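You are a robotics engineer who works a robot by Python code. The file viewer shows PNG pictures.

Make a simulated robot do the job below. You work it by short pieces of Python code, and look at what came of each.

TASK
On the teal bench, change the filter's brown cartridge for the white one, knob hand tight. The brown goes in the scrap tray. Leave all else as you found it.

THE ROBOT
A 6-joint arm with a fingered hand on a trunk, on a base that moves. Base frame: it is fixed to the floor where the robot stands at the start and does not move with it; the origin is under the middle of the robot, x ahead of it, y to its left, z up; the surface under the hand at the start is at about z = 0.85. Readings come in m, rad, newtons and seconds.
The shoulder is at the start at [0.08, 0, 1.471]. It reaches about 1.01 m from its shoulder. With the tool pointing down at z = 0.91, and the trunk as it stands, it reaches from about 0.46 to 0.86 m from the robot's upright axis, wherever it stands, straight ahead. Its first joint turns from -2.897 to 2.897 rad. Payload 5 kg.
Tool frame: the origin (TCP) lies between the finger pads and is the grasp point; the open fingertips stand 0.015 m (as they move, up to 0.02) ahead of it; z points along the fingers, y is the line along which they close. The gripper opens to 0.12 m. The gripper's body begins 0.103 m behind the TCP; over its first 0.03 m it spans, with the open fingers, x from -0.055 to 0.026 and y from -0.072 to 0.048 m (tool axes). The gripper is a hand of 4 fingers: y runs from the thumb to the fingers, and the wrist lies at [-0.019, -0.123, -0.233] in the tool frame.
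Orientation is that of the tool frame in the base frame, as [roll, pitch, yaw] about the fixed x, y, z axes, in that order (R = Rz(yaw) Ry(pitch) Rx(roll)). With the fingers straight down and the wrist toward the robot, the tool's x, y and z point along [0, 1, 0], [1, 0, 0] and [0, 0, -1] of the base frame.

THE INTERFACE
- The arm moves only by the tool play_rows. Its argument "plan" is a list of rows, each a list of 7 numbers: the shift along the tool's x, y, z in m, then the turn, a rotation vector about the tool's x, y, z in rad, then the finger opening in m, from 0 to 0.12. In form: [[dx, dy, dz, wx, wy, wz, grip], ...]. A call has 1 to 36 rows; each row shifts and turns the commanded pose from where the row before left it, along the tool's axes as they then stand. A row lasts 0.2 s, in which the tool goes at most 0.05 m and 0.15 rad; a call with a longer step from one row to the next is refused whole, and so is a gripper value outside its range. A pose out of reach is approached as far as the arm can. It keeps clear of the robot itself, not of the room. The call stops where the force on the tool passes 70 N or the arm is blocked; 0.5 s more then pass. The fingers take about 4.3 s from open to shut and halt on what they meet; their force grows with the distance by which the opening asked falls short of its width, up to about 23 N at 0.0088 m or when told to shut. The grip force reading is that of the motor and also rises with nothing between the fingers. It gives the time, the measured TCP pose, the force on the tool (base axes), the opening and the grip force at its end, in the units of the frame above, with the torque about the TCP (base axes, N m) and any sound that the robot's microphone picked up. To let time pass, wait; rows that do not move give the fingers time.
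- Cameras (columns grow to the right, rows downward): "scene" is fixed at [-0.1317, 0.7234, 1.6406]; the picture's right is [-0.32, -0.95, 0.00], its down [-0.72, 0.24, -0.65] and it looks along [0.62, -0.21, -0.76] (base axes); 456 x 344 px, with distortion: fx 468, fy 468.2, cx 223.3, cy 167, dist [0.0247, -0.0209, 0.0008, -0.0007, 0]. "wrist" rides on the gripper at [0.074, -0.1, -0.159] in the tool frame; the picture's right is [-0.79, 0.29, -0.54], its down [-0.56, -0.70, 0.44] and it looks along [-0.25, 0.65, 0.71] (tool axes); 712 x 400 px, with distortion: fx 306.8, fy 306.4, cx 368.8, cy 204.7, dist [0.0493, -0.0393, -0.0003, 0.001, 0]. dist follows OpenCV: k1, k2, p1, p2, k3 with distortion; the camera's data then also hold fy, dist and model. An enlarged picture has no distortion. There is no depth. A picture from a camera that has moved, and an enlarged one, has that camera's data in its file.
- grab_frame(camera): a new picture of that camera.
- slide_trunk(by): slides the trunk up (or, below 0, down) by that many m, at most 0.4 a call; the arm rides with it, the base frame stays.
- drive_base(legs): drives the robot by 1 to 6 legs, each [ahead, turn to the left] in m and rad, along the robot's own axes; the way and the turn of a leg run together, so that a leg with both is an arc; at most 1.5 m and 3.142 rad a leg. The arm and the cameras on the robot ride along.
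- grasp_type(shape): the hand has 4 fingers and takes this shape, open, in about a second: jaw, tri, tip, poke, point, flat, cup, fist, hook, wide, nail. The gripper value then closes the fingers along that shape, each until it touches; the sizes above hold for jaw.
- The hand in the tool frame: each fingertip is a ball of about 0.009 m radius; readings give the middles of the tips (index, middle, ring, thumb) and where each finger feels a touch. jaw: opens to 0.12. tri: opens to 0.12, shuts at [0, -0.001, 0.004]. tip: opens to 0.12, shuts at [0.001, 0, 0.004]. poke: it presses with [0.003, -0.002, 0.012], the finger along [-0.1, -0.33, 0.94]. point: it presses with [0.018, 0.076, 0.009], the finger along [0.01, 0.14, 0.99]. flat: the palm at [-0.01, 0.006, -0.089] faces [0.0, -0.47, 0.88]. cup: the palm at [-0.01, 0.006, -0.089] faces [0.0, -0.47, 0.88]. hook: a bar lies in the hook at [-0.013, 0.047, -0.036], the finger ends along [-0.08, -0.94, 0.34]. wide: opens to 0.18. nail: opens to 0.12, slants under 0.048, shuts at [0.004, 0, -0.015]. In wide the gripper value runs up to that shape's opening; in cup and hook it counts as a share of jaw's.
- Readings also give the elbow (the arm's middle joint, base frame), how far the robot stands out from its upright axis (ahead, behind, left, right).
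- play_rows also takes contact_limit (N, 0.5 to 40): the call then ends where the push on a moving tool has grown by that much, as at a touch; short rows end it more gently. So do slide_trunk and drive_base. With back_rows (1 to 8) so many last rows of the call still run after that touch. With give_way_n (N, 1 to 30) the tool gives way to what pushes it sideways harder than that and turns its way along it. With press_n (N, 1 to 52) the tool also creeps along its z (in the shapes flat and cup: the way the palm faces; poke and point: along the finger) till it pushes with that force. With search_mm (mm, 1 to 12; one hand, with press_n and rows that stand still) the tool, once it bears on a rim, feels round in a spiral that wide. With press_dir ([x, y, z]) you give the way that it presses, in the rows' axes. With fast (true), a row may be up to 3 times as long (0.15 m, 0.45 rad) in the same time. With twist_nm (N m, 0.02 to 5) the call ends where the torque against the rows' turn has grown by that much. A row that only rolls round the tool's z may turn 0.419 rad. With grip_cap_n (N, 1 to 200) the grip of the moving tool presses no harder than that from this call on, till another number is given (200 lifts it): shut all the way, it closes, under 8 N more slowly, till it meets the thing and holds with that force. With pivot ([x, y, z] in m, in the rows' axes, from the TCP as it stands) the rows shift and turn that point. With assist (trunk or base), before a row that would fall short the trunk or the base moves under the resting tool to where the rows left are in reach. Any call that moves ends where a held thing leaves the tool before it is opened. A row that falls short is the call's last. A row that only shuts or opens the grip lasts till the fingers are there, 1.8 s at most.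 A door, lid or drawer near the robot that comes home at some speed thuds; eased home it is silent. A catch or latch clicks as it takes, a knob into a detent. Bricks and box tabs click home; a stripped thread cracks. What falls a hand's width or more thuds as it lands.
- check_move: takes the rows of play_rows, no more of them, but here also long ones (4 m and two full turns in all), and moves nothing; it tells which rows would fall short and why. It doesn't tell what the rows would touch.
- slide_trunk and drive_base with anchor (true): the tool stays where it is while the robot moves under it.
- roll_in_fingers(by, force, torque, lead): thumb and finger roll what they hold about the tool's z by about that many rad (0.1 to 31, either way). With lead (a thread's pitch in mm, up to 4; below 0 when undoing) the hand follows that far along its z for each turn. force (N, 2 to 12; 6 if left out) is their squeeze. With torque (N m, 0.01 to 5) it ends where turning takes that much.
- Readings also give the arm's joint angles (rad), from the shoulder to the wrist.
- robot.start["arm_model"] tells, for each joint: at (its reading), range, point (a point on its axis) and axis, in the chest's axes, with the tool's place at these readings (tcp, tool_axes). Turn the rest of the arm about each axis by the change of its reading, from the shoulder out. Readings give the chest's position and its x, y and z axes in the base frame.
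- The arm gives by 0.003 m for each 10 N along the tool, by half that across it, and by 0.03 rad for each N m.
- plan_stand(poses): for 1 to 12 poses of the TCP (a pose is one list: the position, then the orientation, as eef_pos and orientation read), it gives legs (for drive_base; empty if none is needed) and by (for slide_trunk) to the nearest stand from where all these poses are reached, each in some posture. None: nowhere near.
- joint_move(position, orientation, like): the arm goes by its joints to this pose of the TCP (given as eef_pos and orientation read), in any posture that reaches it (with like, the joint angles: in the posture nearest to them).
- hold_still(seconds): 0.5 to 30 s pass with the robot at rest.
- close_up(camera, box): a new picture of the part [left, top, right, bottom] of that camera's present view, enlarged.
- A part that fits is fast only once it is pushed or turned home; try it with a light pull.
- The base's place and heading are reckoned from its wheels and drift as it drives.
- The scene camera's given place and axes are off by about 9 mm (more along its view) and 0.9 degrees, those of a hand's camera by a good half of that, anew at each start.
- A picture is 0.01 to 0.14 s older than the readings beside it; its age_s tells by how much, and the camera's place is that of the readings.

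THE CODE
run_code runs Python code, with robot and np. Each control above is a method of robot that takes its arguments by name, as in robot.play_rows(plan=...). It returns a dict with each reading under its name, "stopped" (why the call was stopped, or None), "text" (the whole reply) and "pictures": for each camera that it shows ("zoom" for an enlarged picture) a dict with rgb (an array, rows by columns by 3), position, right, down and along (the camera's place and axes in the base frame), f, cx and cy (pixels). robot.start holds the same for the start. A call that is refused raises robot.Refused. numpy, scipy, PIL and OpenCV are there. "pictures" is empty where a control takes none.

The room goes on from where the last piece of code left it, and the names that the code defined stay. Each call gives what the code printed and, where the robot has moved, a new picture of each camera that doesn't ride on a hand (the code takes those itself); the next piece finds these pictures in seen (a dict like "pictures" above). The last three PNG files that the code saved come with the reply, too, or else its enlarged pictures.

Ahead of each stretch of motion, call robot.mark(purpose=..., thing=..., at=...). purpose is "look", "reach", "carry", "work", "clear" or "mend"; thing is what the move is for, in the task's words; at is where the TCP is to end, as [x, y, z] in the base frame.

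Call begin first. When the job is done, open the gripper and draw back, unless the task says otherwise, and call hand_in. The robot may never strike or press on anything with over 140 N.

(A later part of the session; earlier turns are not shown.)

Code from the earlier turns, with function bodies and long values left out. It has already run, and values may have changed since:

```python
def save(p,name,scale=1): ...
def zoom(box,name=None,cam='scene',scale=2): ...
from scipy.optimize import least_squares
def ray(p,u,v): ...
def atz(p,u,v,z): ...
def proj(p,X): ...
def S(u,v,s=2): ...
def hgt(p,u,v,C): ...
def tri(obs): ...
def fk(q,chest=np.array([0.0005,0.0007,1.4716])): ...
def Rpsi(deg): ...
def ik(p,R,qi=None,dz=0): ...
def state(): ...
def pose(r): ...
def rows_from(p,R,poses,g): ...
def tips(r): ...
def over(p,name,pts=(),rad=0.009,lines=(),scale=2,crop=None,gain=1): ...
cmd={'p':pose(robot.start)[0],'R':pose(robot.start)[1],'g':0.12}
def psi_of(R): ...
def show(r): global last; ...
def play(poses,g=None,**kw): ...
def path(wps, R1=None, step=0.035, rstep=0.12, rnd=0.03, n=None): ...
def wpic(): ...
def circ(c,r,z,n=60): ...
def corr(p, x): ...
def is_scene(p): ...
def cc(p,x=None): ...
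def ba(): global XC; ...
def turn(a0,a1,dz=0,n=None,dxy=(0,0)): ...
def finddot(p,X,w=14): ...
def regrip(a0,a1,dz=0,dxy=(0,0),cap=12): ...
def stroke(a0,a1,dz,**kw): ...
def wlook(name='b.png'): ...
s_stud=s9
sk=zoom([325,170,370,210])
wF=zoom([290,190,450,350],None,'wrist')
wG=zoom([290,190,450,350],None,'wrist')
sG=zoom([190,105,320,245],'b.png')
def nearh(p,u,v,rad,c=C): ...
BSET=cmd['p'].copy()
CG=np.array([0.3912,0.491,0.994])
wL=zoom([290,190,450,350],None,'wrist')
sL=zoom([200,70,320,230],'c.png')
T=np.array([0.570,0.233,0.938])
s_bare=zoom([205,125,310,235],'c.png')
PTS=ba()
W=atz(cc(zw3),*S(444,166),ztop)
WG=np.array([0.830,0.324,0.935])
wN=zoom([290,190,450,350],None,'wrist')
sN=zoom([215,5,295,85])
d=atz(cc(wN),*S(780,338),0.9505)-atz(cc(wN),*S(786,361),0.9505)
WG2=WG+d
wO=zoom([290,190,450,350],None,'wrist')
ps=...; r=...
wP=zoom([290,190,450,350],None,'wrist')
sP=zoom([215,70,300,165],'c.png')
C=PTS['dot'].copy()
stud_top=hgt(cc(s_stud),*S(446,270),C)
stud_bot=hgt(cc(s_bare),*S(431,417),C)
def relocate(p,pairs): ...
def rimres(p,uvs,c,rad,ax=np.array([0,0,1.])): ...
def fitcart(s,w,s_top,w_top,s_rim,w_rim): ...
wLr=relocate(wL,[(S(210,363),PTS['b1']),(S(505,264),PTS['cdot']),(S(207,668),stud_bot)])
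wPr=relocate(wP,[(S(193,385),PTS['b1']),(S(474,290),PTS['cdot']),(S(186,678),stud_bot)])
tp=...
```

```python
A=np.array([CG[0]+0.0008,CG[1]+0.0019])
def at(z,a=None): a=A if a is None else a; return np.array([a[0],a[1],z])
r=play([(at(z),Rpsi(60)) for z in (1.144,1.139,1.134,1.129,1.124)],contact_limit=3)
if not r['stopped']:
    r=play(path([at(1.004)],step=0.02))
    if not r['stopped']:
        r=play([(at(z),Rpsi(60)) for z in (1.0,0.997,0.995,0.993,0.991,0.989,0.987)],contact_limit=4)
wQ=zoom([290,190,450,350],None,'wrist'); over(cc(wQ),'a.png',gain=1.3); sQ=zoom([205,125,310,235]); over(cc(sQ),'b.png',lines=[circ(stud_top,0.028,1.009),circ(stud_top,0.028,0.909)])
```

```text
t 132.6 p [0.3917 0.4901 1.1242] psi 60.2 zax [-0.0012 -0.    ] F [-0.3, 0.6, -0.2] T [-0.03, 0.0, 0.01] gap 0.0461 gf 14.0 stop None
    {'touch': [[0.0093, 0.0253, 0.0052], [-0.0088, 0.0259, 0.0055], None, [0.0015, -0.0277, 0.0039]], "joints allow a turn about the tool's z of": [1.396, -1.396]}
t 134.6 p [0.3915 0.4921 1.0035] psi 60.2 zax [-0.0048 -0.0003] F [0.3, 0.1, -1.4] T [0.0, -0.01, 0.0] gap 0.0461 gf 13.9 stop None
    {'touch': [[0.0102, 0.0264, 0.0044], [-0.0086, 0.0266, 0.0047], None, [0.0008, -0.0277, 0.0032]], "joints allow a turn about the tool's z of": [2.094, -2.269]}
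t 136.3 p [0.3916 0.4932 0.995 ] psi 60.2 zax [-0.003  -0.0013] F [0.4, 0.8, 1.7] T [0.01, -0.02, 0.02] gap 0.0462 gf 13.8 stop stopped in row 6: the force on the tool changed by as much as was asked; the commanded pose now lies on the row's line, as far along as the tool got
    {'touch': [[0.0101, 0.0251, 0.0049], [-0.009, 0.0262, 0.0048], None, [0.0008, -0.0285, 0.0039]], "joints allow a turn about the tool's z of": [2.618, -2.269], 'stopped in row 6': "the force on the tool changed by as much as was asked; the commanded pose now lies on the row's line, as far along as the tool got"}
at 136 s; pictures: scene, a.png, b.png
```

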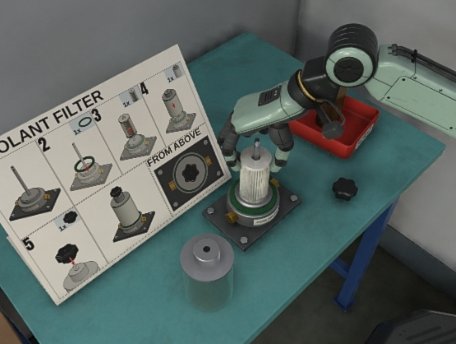

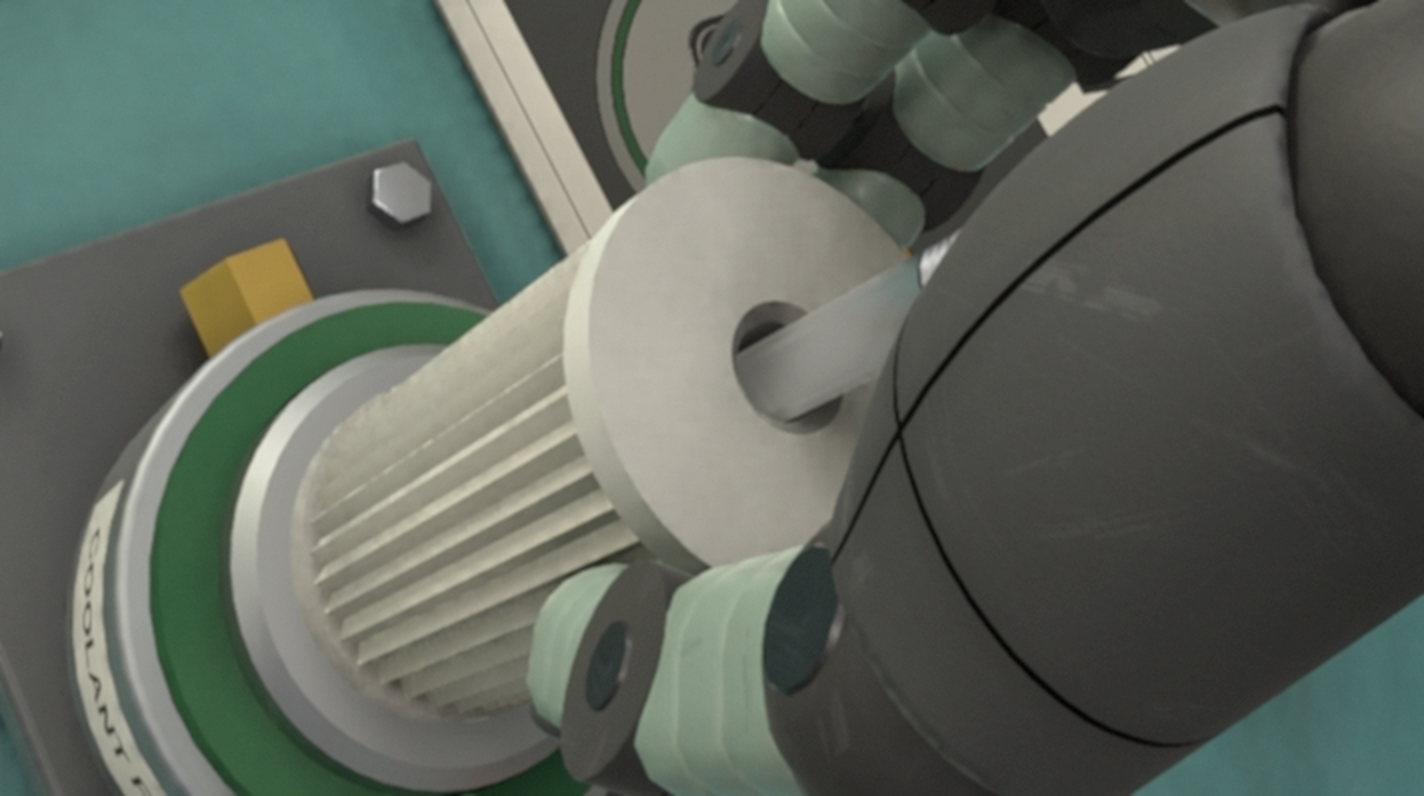

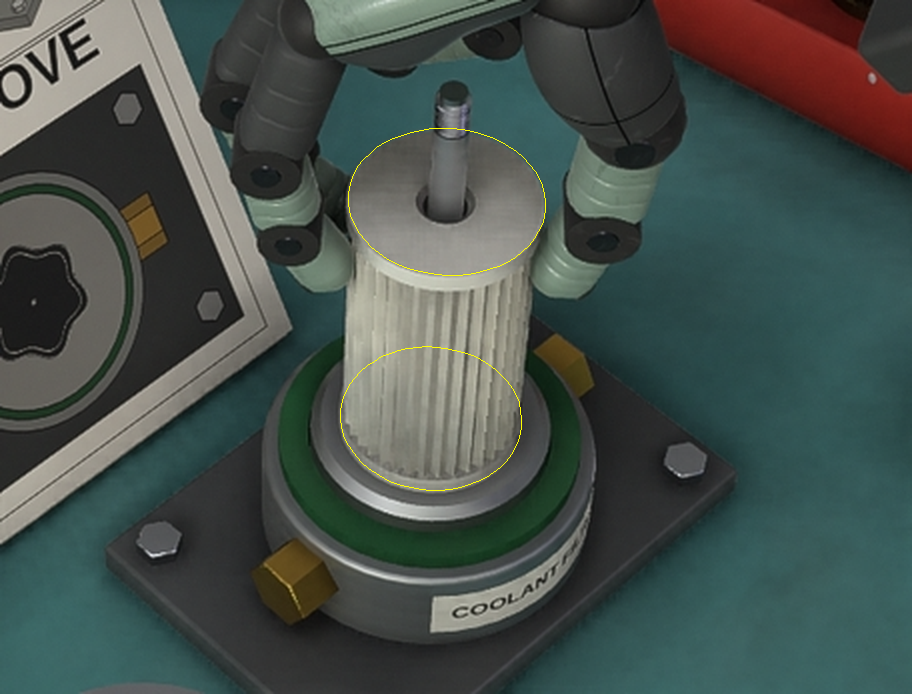

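```python
cmd['p']=at(0.9942)
robot.mark(purpose='clear',thing='white cartridge',at=[0.392,0.491,1.09])
r=play([(cmd['p'],cmd['R'])],g=0.068)
robot.mark(purpose='reach',thing='filter bowl',at=BSET.tolist())
B2=BSET+[0.0003,0.0002,0.0003]
ps=path([at(1.095),[0.32,0.56,1.09],[B2[0],B2[1],1.04],B2],Rpsi(60),rnd=0.025)
g=np.full(len(ps),0.068); g[len(ps)//2:]=0.058
r=play(ps,g=g)
wR=zoom([290,190,450,350],None,'wrist'); over(cc(wR),'a.png',gain=1.5); over(cc(wF),'b.png',gain=1.5); sR=zoom([205,125,310,235],'c.png')
```

```text
t 137.7 p [0.3917 0.4931 0.9946] psi 60.2 zax [-0.003  -0.0013] F [-0.5, -0.5, -0.2] T [-0.01, 0.02, -0.01] gap 0.0684 gf 0.0 stop None
    {'mean force': [0.06, -0.04, 0.7], "joints allow a turn about the tool's z of": [2.618, -2.269]}
t 140.9 p [0.2486 0.6281 0.9825] psi 60.1 zax [-0.0038  0.0015] F [1.2, 0.1, 0.2] T [-0.01, 0.0, -0.01] gap 0.0586 gf 0.1 stop None
    {"joints allow a turn about the tool's z of": [1.571, -1.745]}
at 141 s; pictures: scene, a.png, b.png, c.png
```

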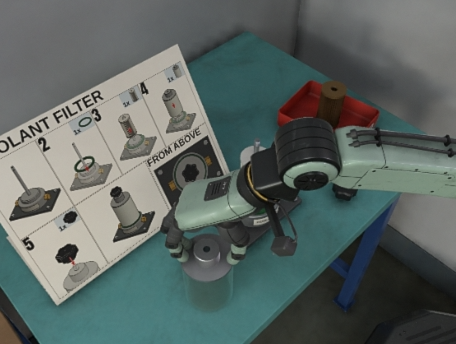

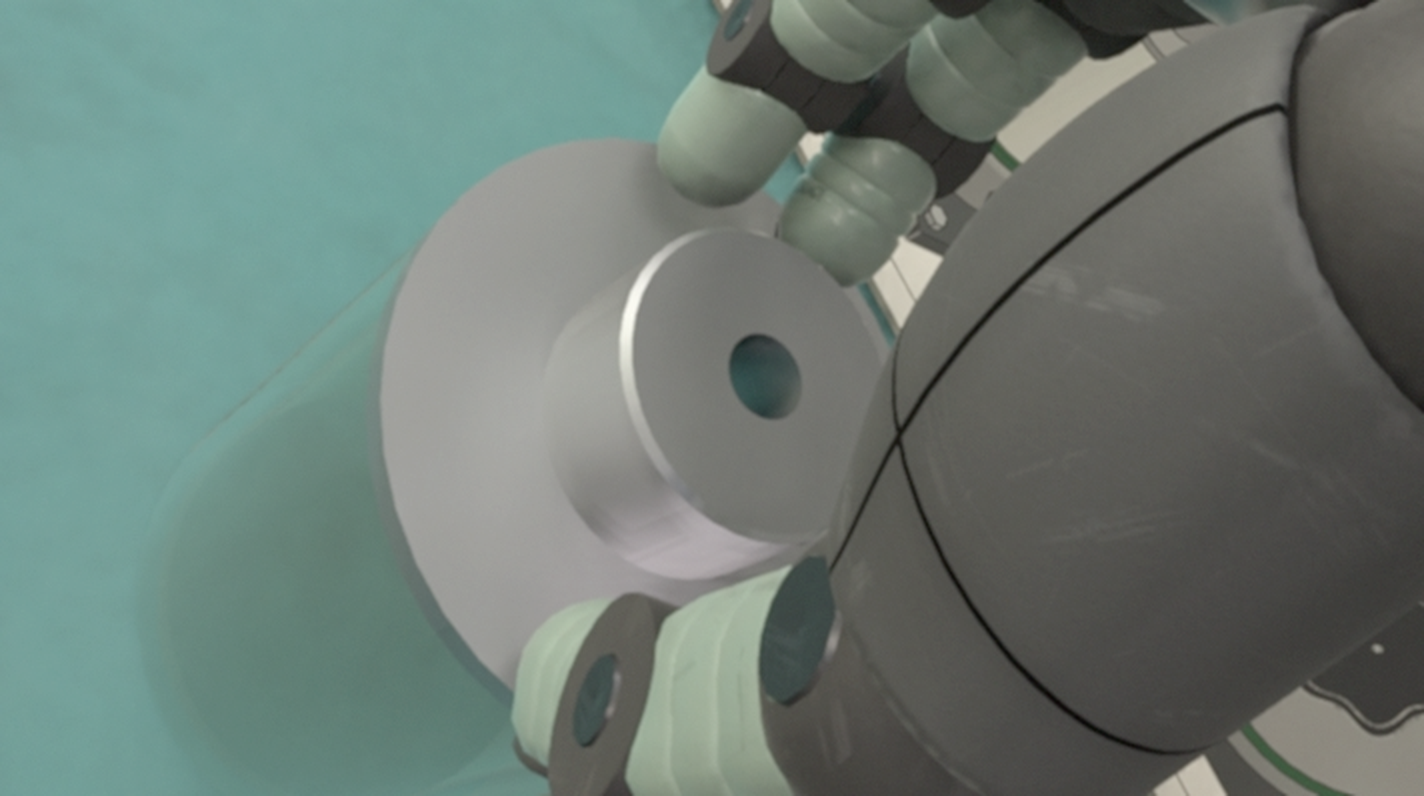

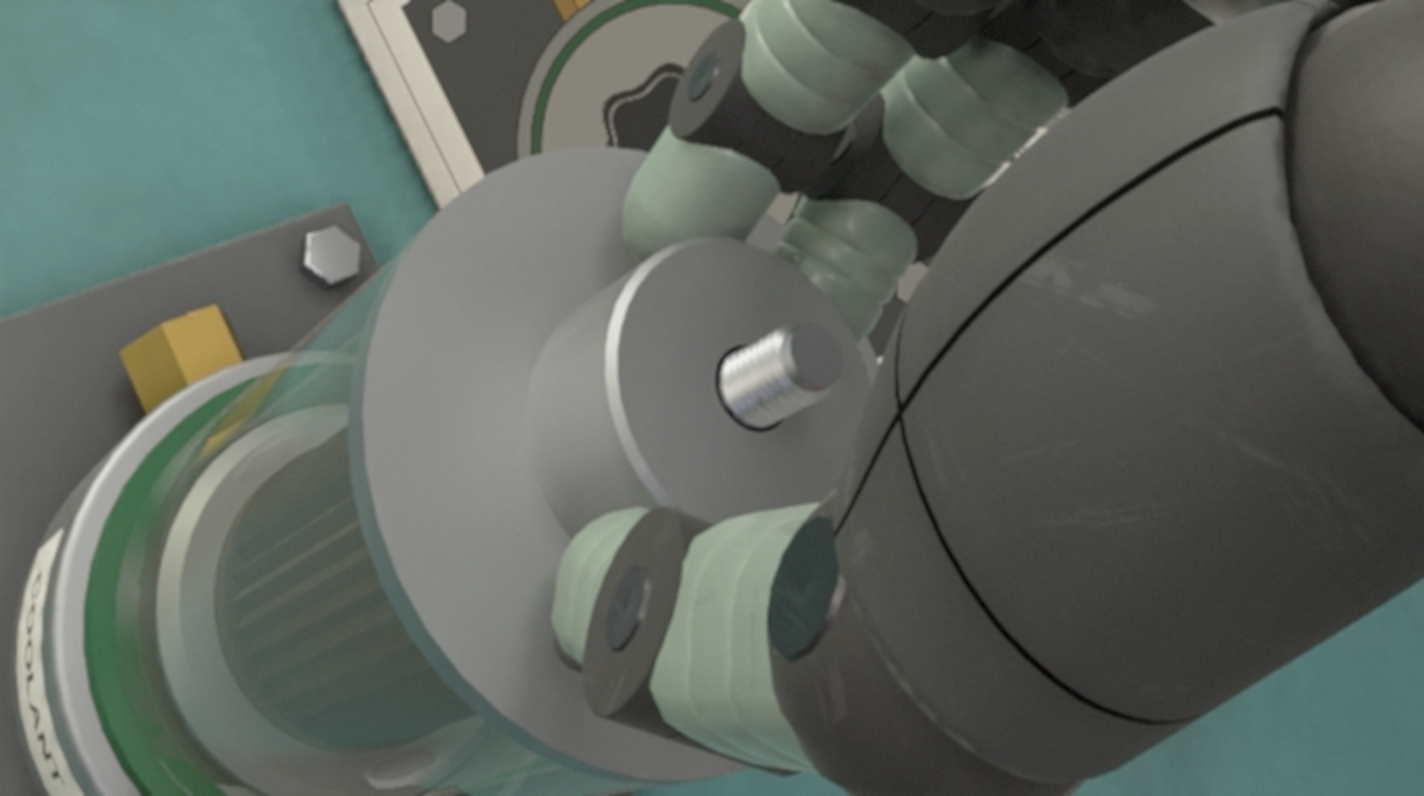

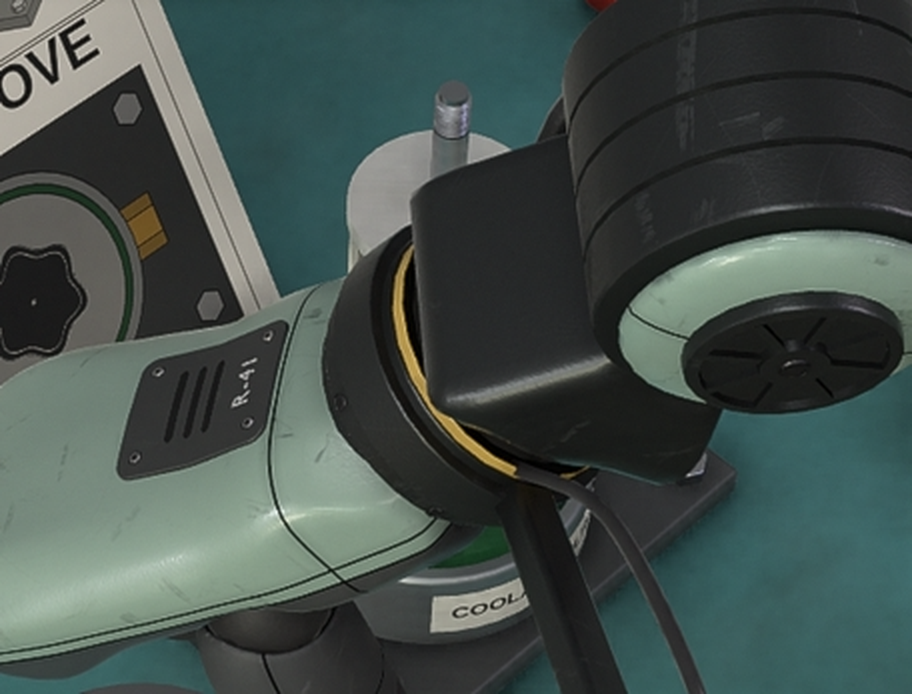

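```python
d=atz(cc(wR),*S(763,378.5),0.988)-atz(cc(wR),*S(752,389),0.988); print(d)
B3=B2+d+[0,0,0.0005]
r=play([(B3,Rpsi(60))]*3,g=[0.054,0.02,0.02],grip_cap_n=18)
wS=zoom([290,190,450,350],None,'wrist'); over(cc(wS),'a.png',gain=1.5)
robot.mark(purpose='carry',thing='filter bowl',at=[0.392,0.4905,1.035])
A=np.array([0.3926,0.4922])
if r['grasp_force']>10 and 0.028<r['finger_gap']<0.042:
    ps=path([[B3[0],B3[1],1.12],[0.30,0.583,1.212],at(1.218),at(1.165)],Rpsi(60),rnd=0.022,step=0.03)
    ps+= [(at(z),Rpsi(60)) for z in (1.153,1.14,1.126,1.112,1.10,1.091,1.086)]
    r=play(ps)
rT=r
wT=zoom([290,190,450,350],None,'wrist'); over(cc(wT),'b.png',gain=1.5); sT=zoom([205,100,310,235]); over(cc(sT),'c.png',lines=[circ(stud_top,0.0435,1.086-0.0177),circ(stud_top,0.0435,1.086-0.134),circ(stud_top,0.0058,1.086+0.004)])
```

```text
[0.002  0.0014 0.    ]
t 142.8 p [0.2511 0.628  0.9834] psi 60.1 zax [-0.0053 -0.0011] F [0.4, 0.1, 0.5] T [0.04, -0.01, 0.03] gap 0.0327 gf 17.9 stop None
    {'mean force': [-0.04, -0.13, 0.47], 'touch': [[0.0085, 0.0189, 0.0049], [-0.0094, 0.0205, 0.0055], None, [0.0011, -0.0191, 0.0036]], "joints allow a turn about the tool's z of": [1.571, -1.745]}
t 148.4 p [0.3928 0.4918 1.0853] psi 60.2 zax [0.0012 0.    ] F [-0.2, -0.1, -2.9] T [0.0, 0.0, 0.04] gap 0.0327 gf 18.0 stop None
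    {'touch': [[0.0076, 0.0193, 0.0047], [-0.0092, 0.0192, 0.0052], None, [0.0005, -0.0192, 0.0028]], "joints allow a turn about the tool's z of": [1.571, -1.571]}
at 148 s; pictures: scene, a.png, b.png, c.png
```

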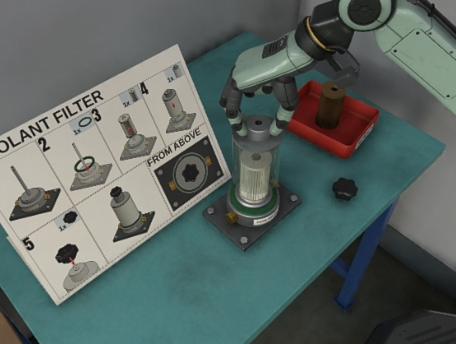

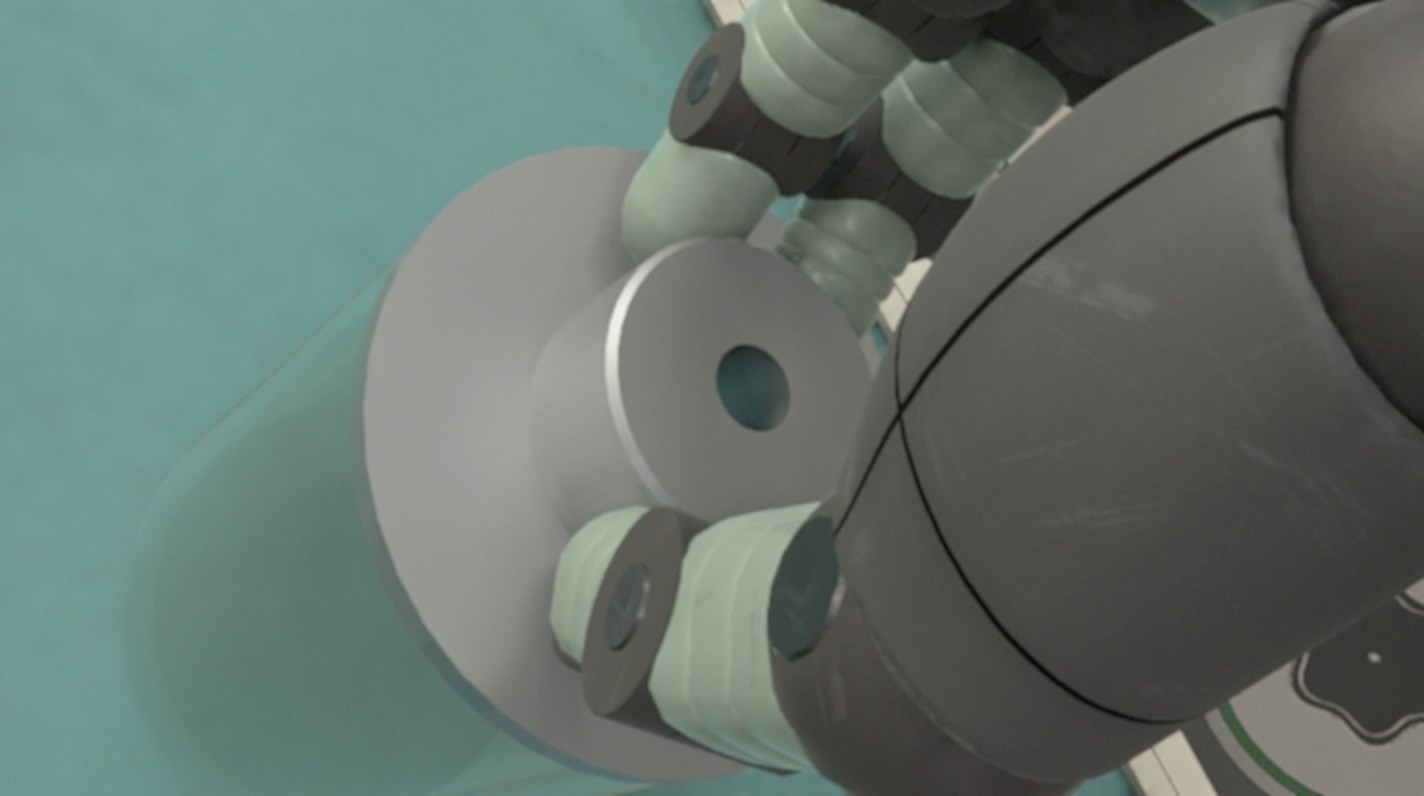

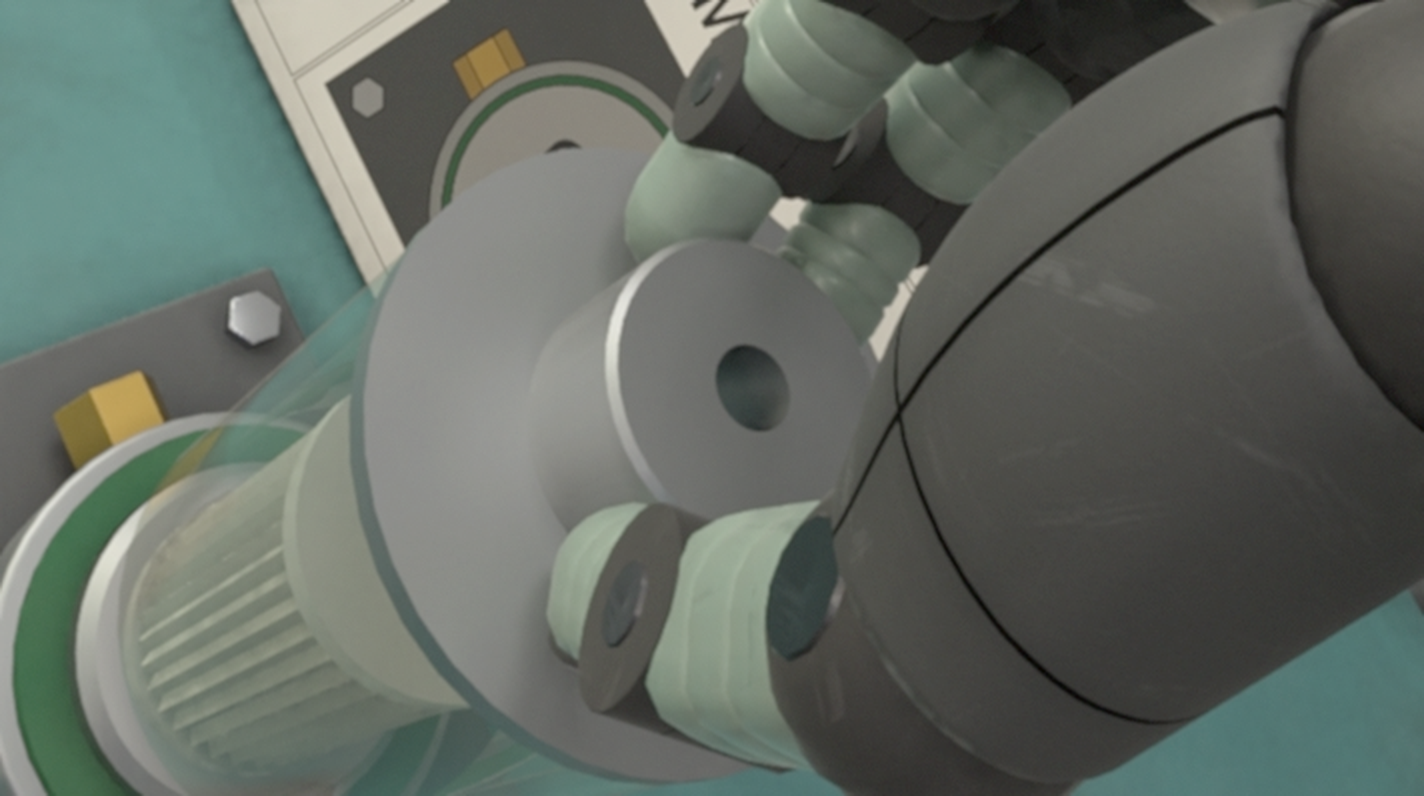

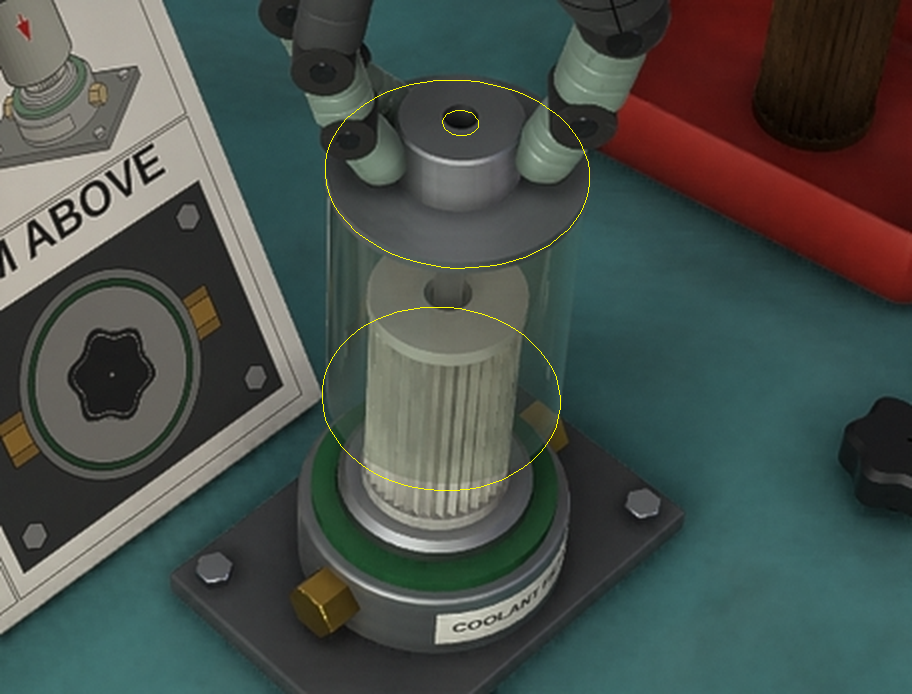

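```python
hex2,_=tri([ray(cc(sT),*S(35,536)),ray(wPr,*S(300,182)),ray(wLr,*S(320,152))]); print(hex2,_)
wGr=relocate(wG,[(S(273,306),PTS['b1']),(S(387,81),hex2)])
wTr=relocate(wT,[(S(254,318),PTS['b1']),(S(368,98),hex2)])
hG=tri([ray(cc(sG),*S(468,123)),ray(wGr,*S(750,389))]); hT=tri([ray(cc(sT),*S(460,118)),ray(wTr,*S(753,388))]); print(hG,hT)
d=np.clip(0.5*(stud_top[:2]+hG[0][:2])-hT[0][:2],-0.002,0.002); print(d)
A=A+d
r=play([(at(z),Rpsi(60)) for z in (1.082,1.078,1.074,1.07,1.065,1.06,1.055,1.05,1.046,1.042,1.039,1.036,1.034,1.032,1.030,1.028)],contact_limit=6)
wU=zoom([290,190,450,350],None,'wrist'); over(cc(wU),'a.png',gain=1.5); sU=zoom([218,115,298,185]); over(cc(sU),'b.png',gain=1.5,lines=[circ(stud_top,0.0435,1.0173)]); s_seat1=zoom([215,180,295,240],'c.png')
```

```text
[0.4341 0.6384 0.8775] [np.float64(0.00023519331194522393), np.float64(0.0002000873406976239), np.float64(0.0001043559087680994)]
reloc [-0.0019 -0.0019  0.0006 -0.0009  0.0004  0.0006] [ 0.  -1.  -0.2  1.2]
reloc [-0.0007 -0.0003 -0.0011  0.      0.0003  0.0005] [ 0.6 -0.3 -0.7  0.4]
(array([0.3941, 0.4903, 1.0748]), [np.float64(0.00010837075758793094), np.float64(0.00010837075758796421)]) (array([0.3943, 0.4894, 1.0901]), [np.float64(0.00018015208206412662), np.float64(0.00018015208206426372)])
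[-0.0013  0.0008]
t 152.1 p [0.3925 0.4925 1.0342] psi 60.2 zax [ 0.0029 -0.001 ] F [0.2, 0.9, -1.3] T [-0.02, -0.01, 0.02] gap 0.0308 gf 18.1 stop stopped in row 16: the force on the tool changed by as much as was asked; the commanded pose now lies on the row's line, as far along as the tool got
    {'touch': [[0.0081, 0.0176, 0.0056], [-0.0077, 0.0189, 0.005], None, [0.0012, -0.0203, 0.0047]], "joints allow a turn about the tool's z of": [1.745, -2.443], 'stopped in row 16': "the force on the tool changed by as much as was asked; the commanded pose now lies on the row's line, as far along as the tool got"}
at 152 s; pictures: scene, a.png, b.png, c.png
```

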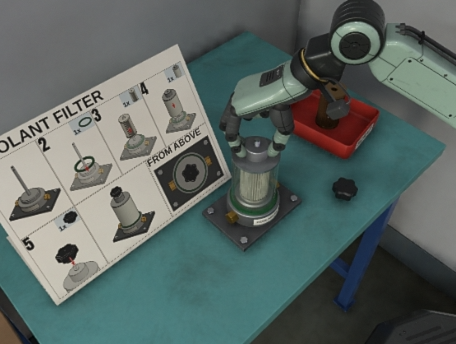

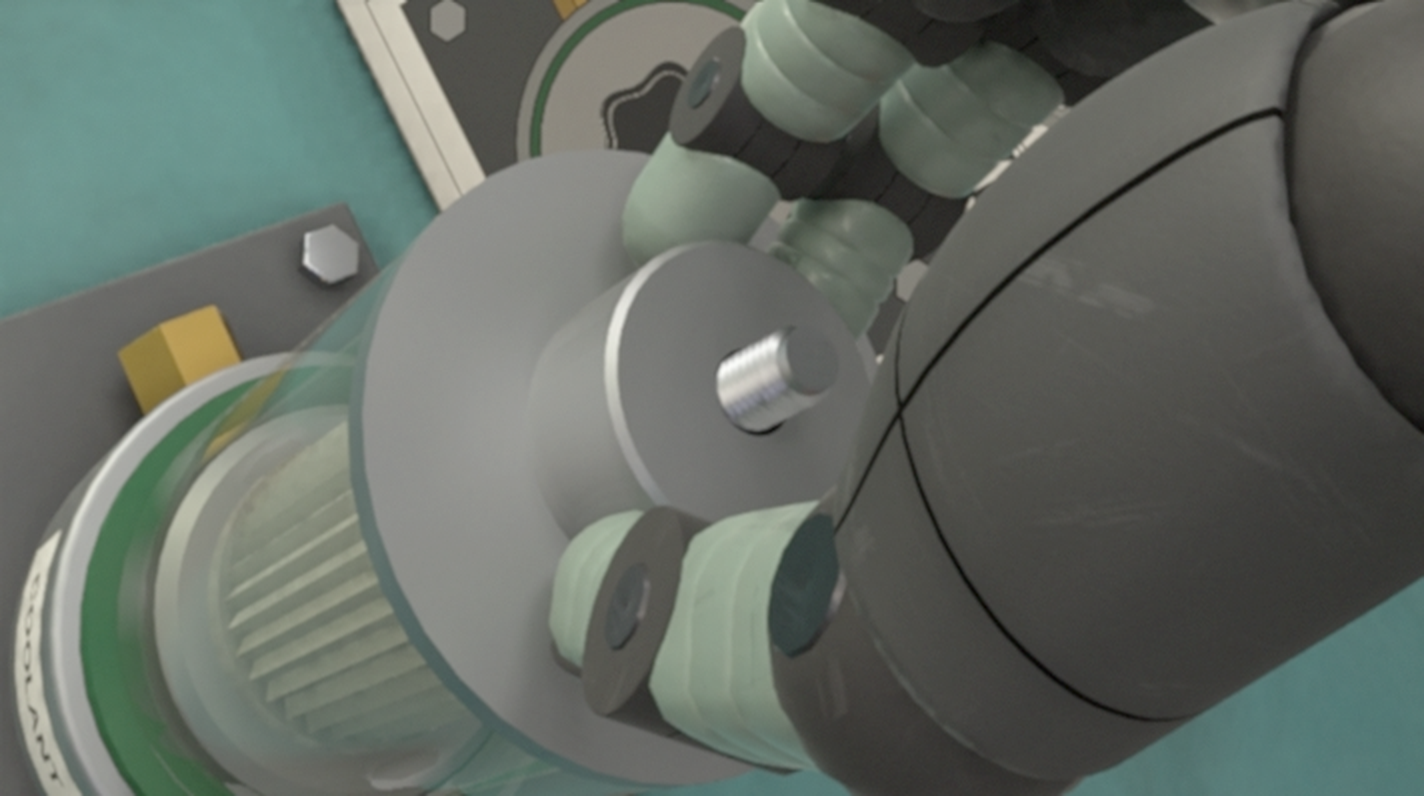

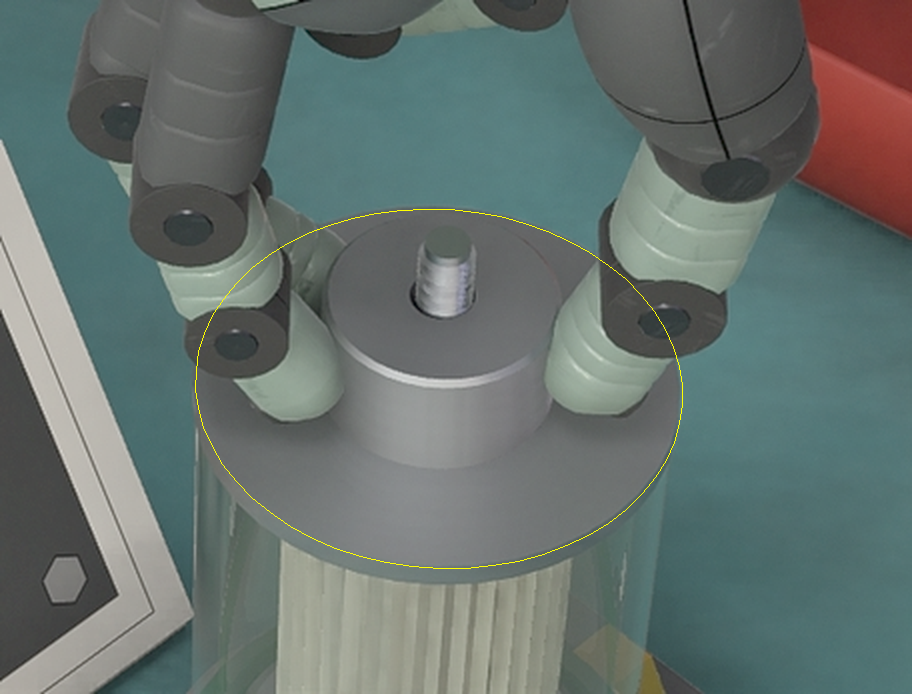

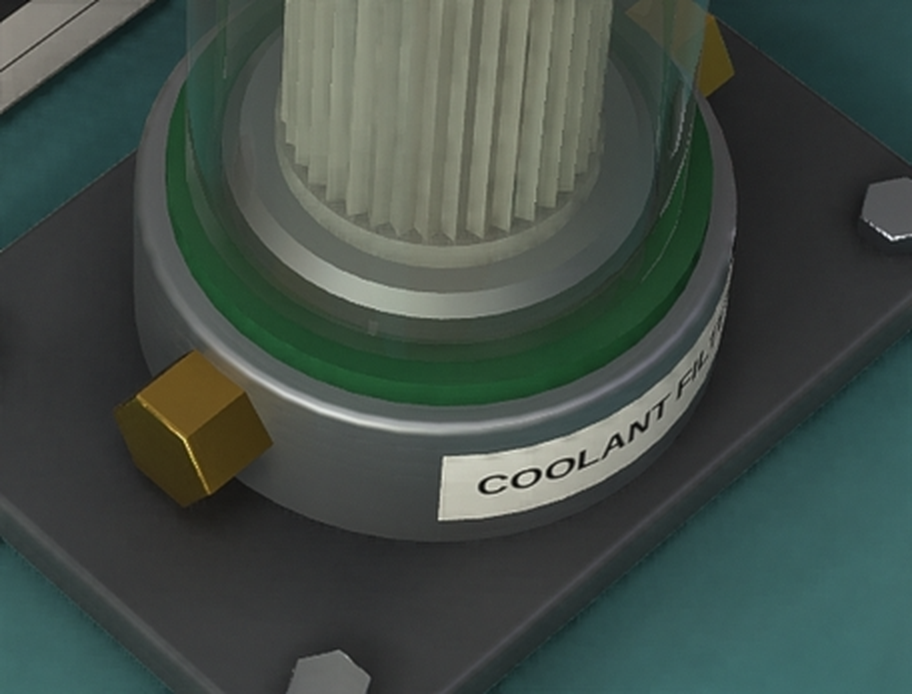

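```python
kd=atz(cc(sk),*S(427,270),0.8805); angs=[]
for q in [(345,127),(545,172),(636,328),(500,453),(286,400),(210,232)]:
    X=atz(cc(sk),*S(*q),0.8775); d=X[:2]-kd[:2]; angs.append(np.degrees(np.arctan2(d[1],d[0]))); print(np.linalg.norm(d).round(4),angs[-1]%60)
val=np.degrees(np.angle(np.mean(np.exp(6j*np.radians(angs)))))/6+30; print(kd,'valley',val)
psiK=90+((val-90+30)%60-30); print(psiK)
cmd['p']=at(1.034)
robot.mark(purpose='clear',thing='filter bowl',at=[0.392,0.491,1.09])
r=play([(cmd['p'],cmd['R'])],g=0.056)
K2=np.array([kd[0]+0.0005,kd[1]+0.0015,0.8738])
robot.mark(purpose='reach',thing='knob',at=K2.tolist())
ps=path([at(1.095),[0.372,0.37,1.085],[K2[0],K2[1],0.97],K2],Rpsi(psiK),rnd=0.03)
r=play(ps,g=0.064)
pV=wlook('a.png'); sV=zoom([228,120,288,170],'b.png'); sV2=zoom([305,150,385,210]); over(cc(sV2),'c.png',tips(r),gain=1.5)
```

```text
0.0248 53.01036327030054
0.0247 55.61591544554078
0.0249 56.250783287826664
0.0252 52.1887186638221
0.0252 53.233979601690905
0.0251 52.05087382740756
[0.3642 0.2975 0.8805] valley 23.720775214714376
83.72077521471438
t 153.6 p [0.3915 0.4914 1.0326] psi 60.2 zax [0.0039 0.0008] F [-0.9, 0.1, -0.3] T [0.02, 0.0, 0.03] gap 0.0566 gf 0.0 stop None
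    {'mean force': [0.16, 0.15, -0.02], "joints allow a turn about the tool's z of": [1.745, -2.443]}
t 157.7 p [0.3658 0.2964 0.8734] psi 83.7 zax [-0.0014 -0.0035] F [-0.3, 0.4, 0.0] T [-0.01, 0.0, 0.02] gap 0.0628 gf 0.1 stop None
    {"joints allow a turn about the tool's z of": [2.793, -1.745]}
dot 374.5 180.5 cmd [0.3647 0.299  0.8738]
at 158 s; pictures: scene, a.png, b.png, c.png
```

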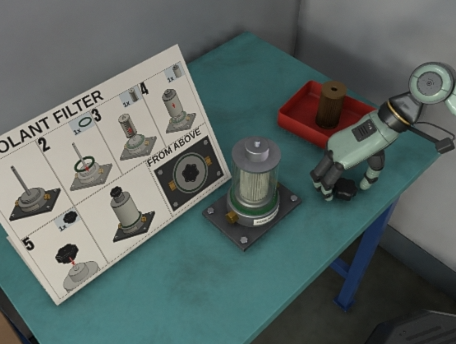

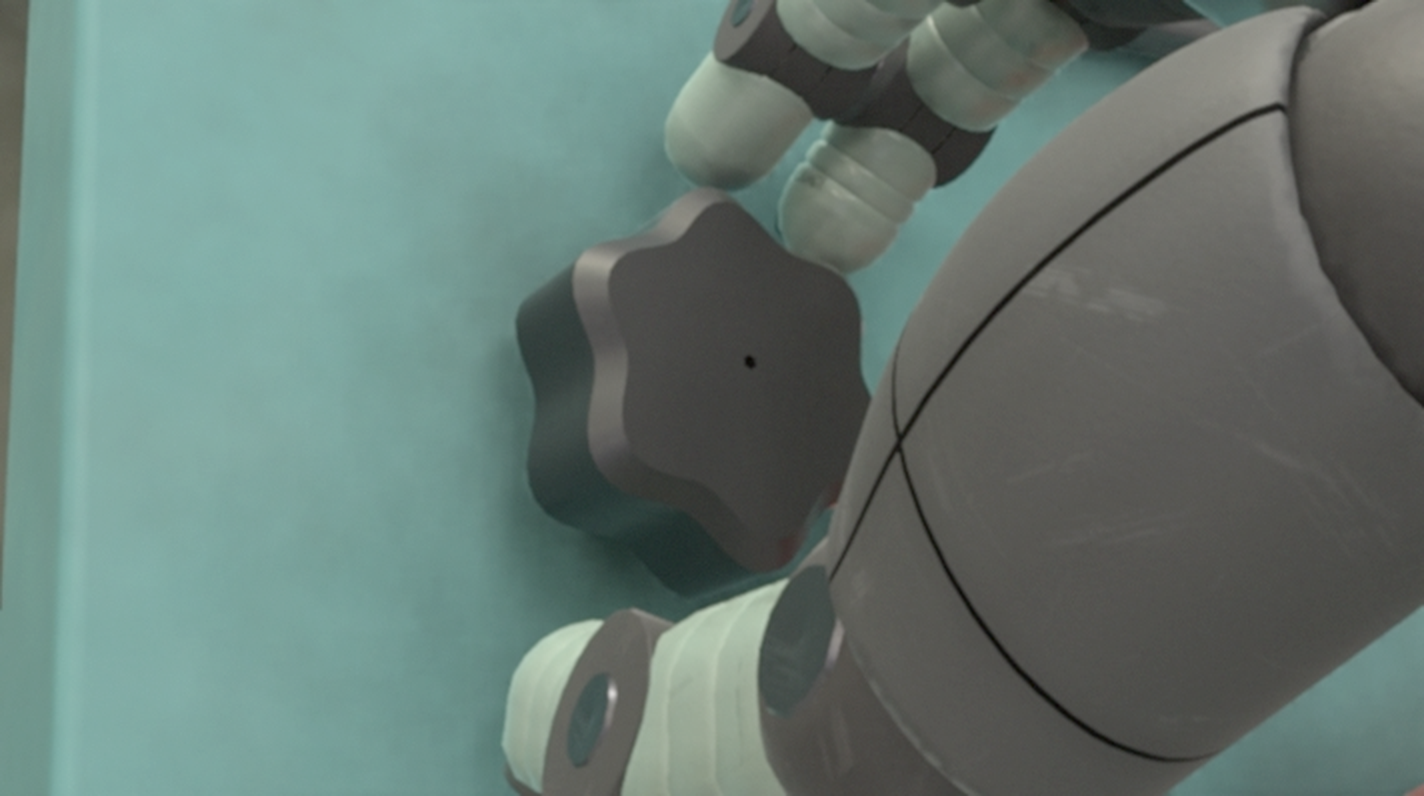

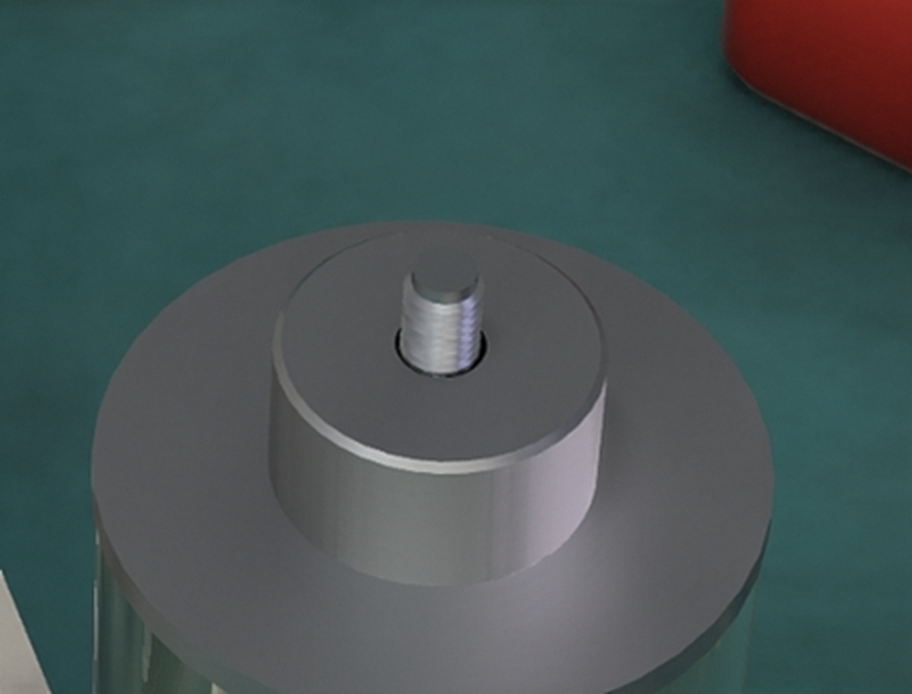

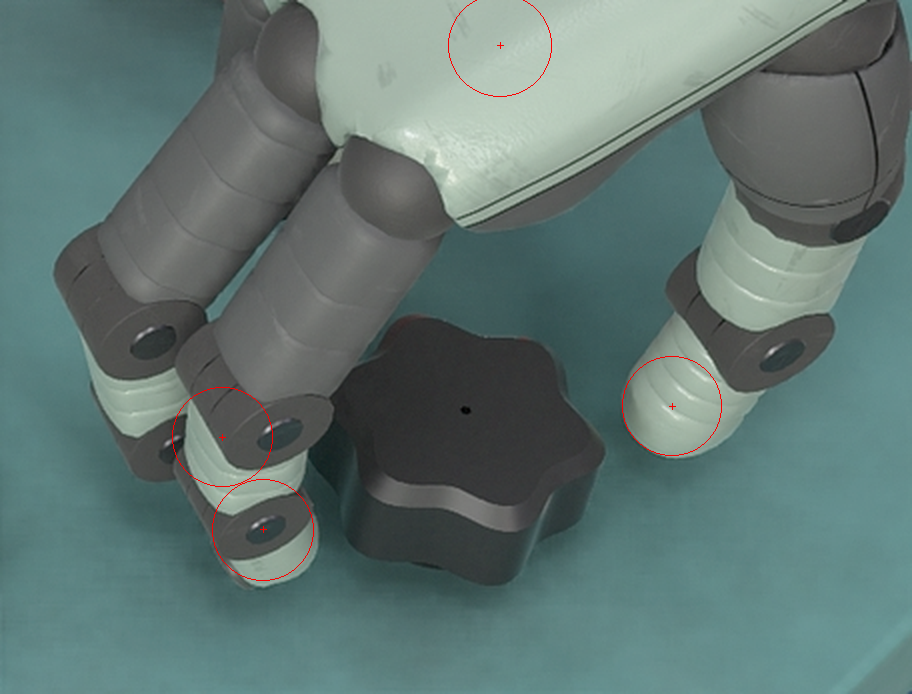

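```python
d=atz(cc(pV),374.5,180.5,0.8805)-atz(cc(pV),371,187.5,0.8805); print(d)
K3=K2+d
r=play([(K3,Rpsi(psiK))]*3,g=[0.058,0.03,0.03],grip_cap_n=12)
pW=wlook('a.png')
robot.mark(purpose='carry',thing='knob',at=[0.392,0.4905,1.07])
A=np.array([0.3914,0.4927])
if r['grasp_force']>7 and 0.035<r['finger_gap']<0.048:
    ps=path([[K3[0],K3[1],0.97],[0.372,0.37,1.09],at(1.102),at(1.083)],Rpsi(105),rnd=0.035)
    r=play(ps)
pX=wlook('b.png'); sX=zoom([222,105,292,175]); over(cc(sX),'c.png',gain=1.6,lines=[circ(stud_top,0.025,1.087),circ(stud_top,0.025,1.070)])
```

```text
[0.0005 0.0023 0.    ]
t 159.6 p [0.3674 0.3001 0.8723] psi 83.7 zax [-0.0014 -0.0035] F [-0.1, 0.0, -0.3] T [0.0, -0.03, 0.01] gap 0.0402 gf 11.5 stop None
    {'mean force': [0.06, -0.04, -0.1], 'touch': [[0.0097, 0.0235, 0.0047], [-0.0094, 0.0222, 0.0044], None, [0.0019, -0.0229, 0.0031]], "joints allow a turn about the tool's z of": [2.793, -1.745]}
dot 374.8 180.8 cmd [0.3652 0.3012 0.8738]
t 162.9 p [0.391  0.4916 1.0812] psi 105.2 zax [0.0018 0.0011] F [1.4, 0.2, -0.1] T [-0.01, 0.01, 0.0] gap 0.0401 gf 11.9 stop None
    {'touch': [[0.0096, 0.0227, 0.0032], [-0.0085, 0.0219, 0.0049], None, [0.0019, -0.0231, 0.0027]], "joints allow a turn about the tool's z of": [2.269, -0.873]}
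dot 374.8 180.9 cmd [0.3914 0.4927 1.083 ]
at 163 s; pictures: scene, a.png, b.png, c.png
```

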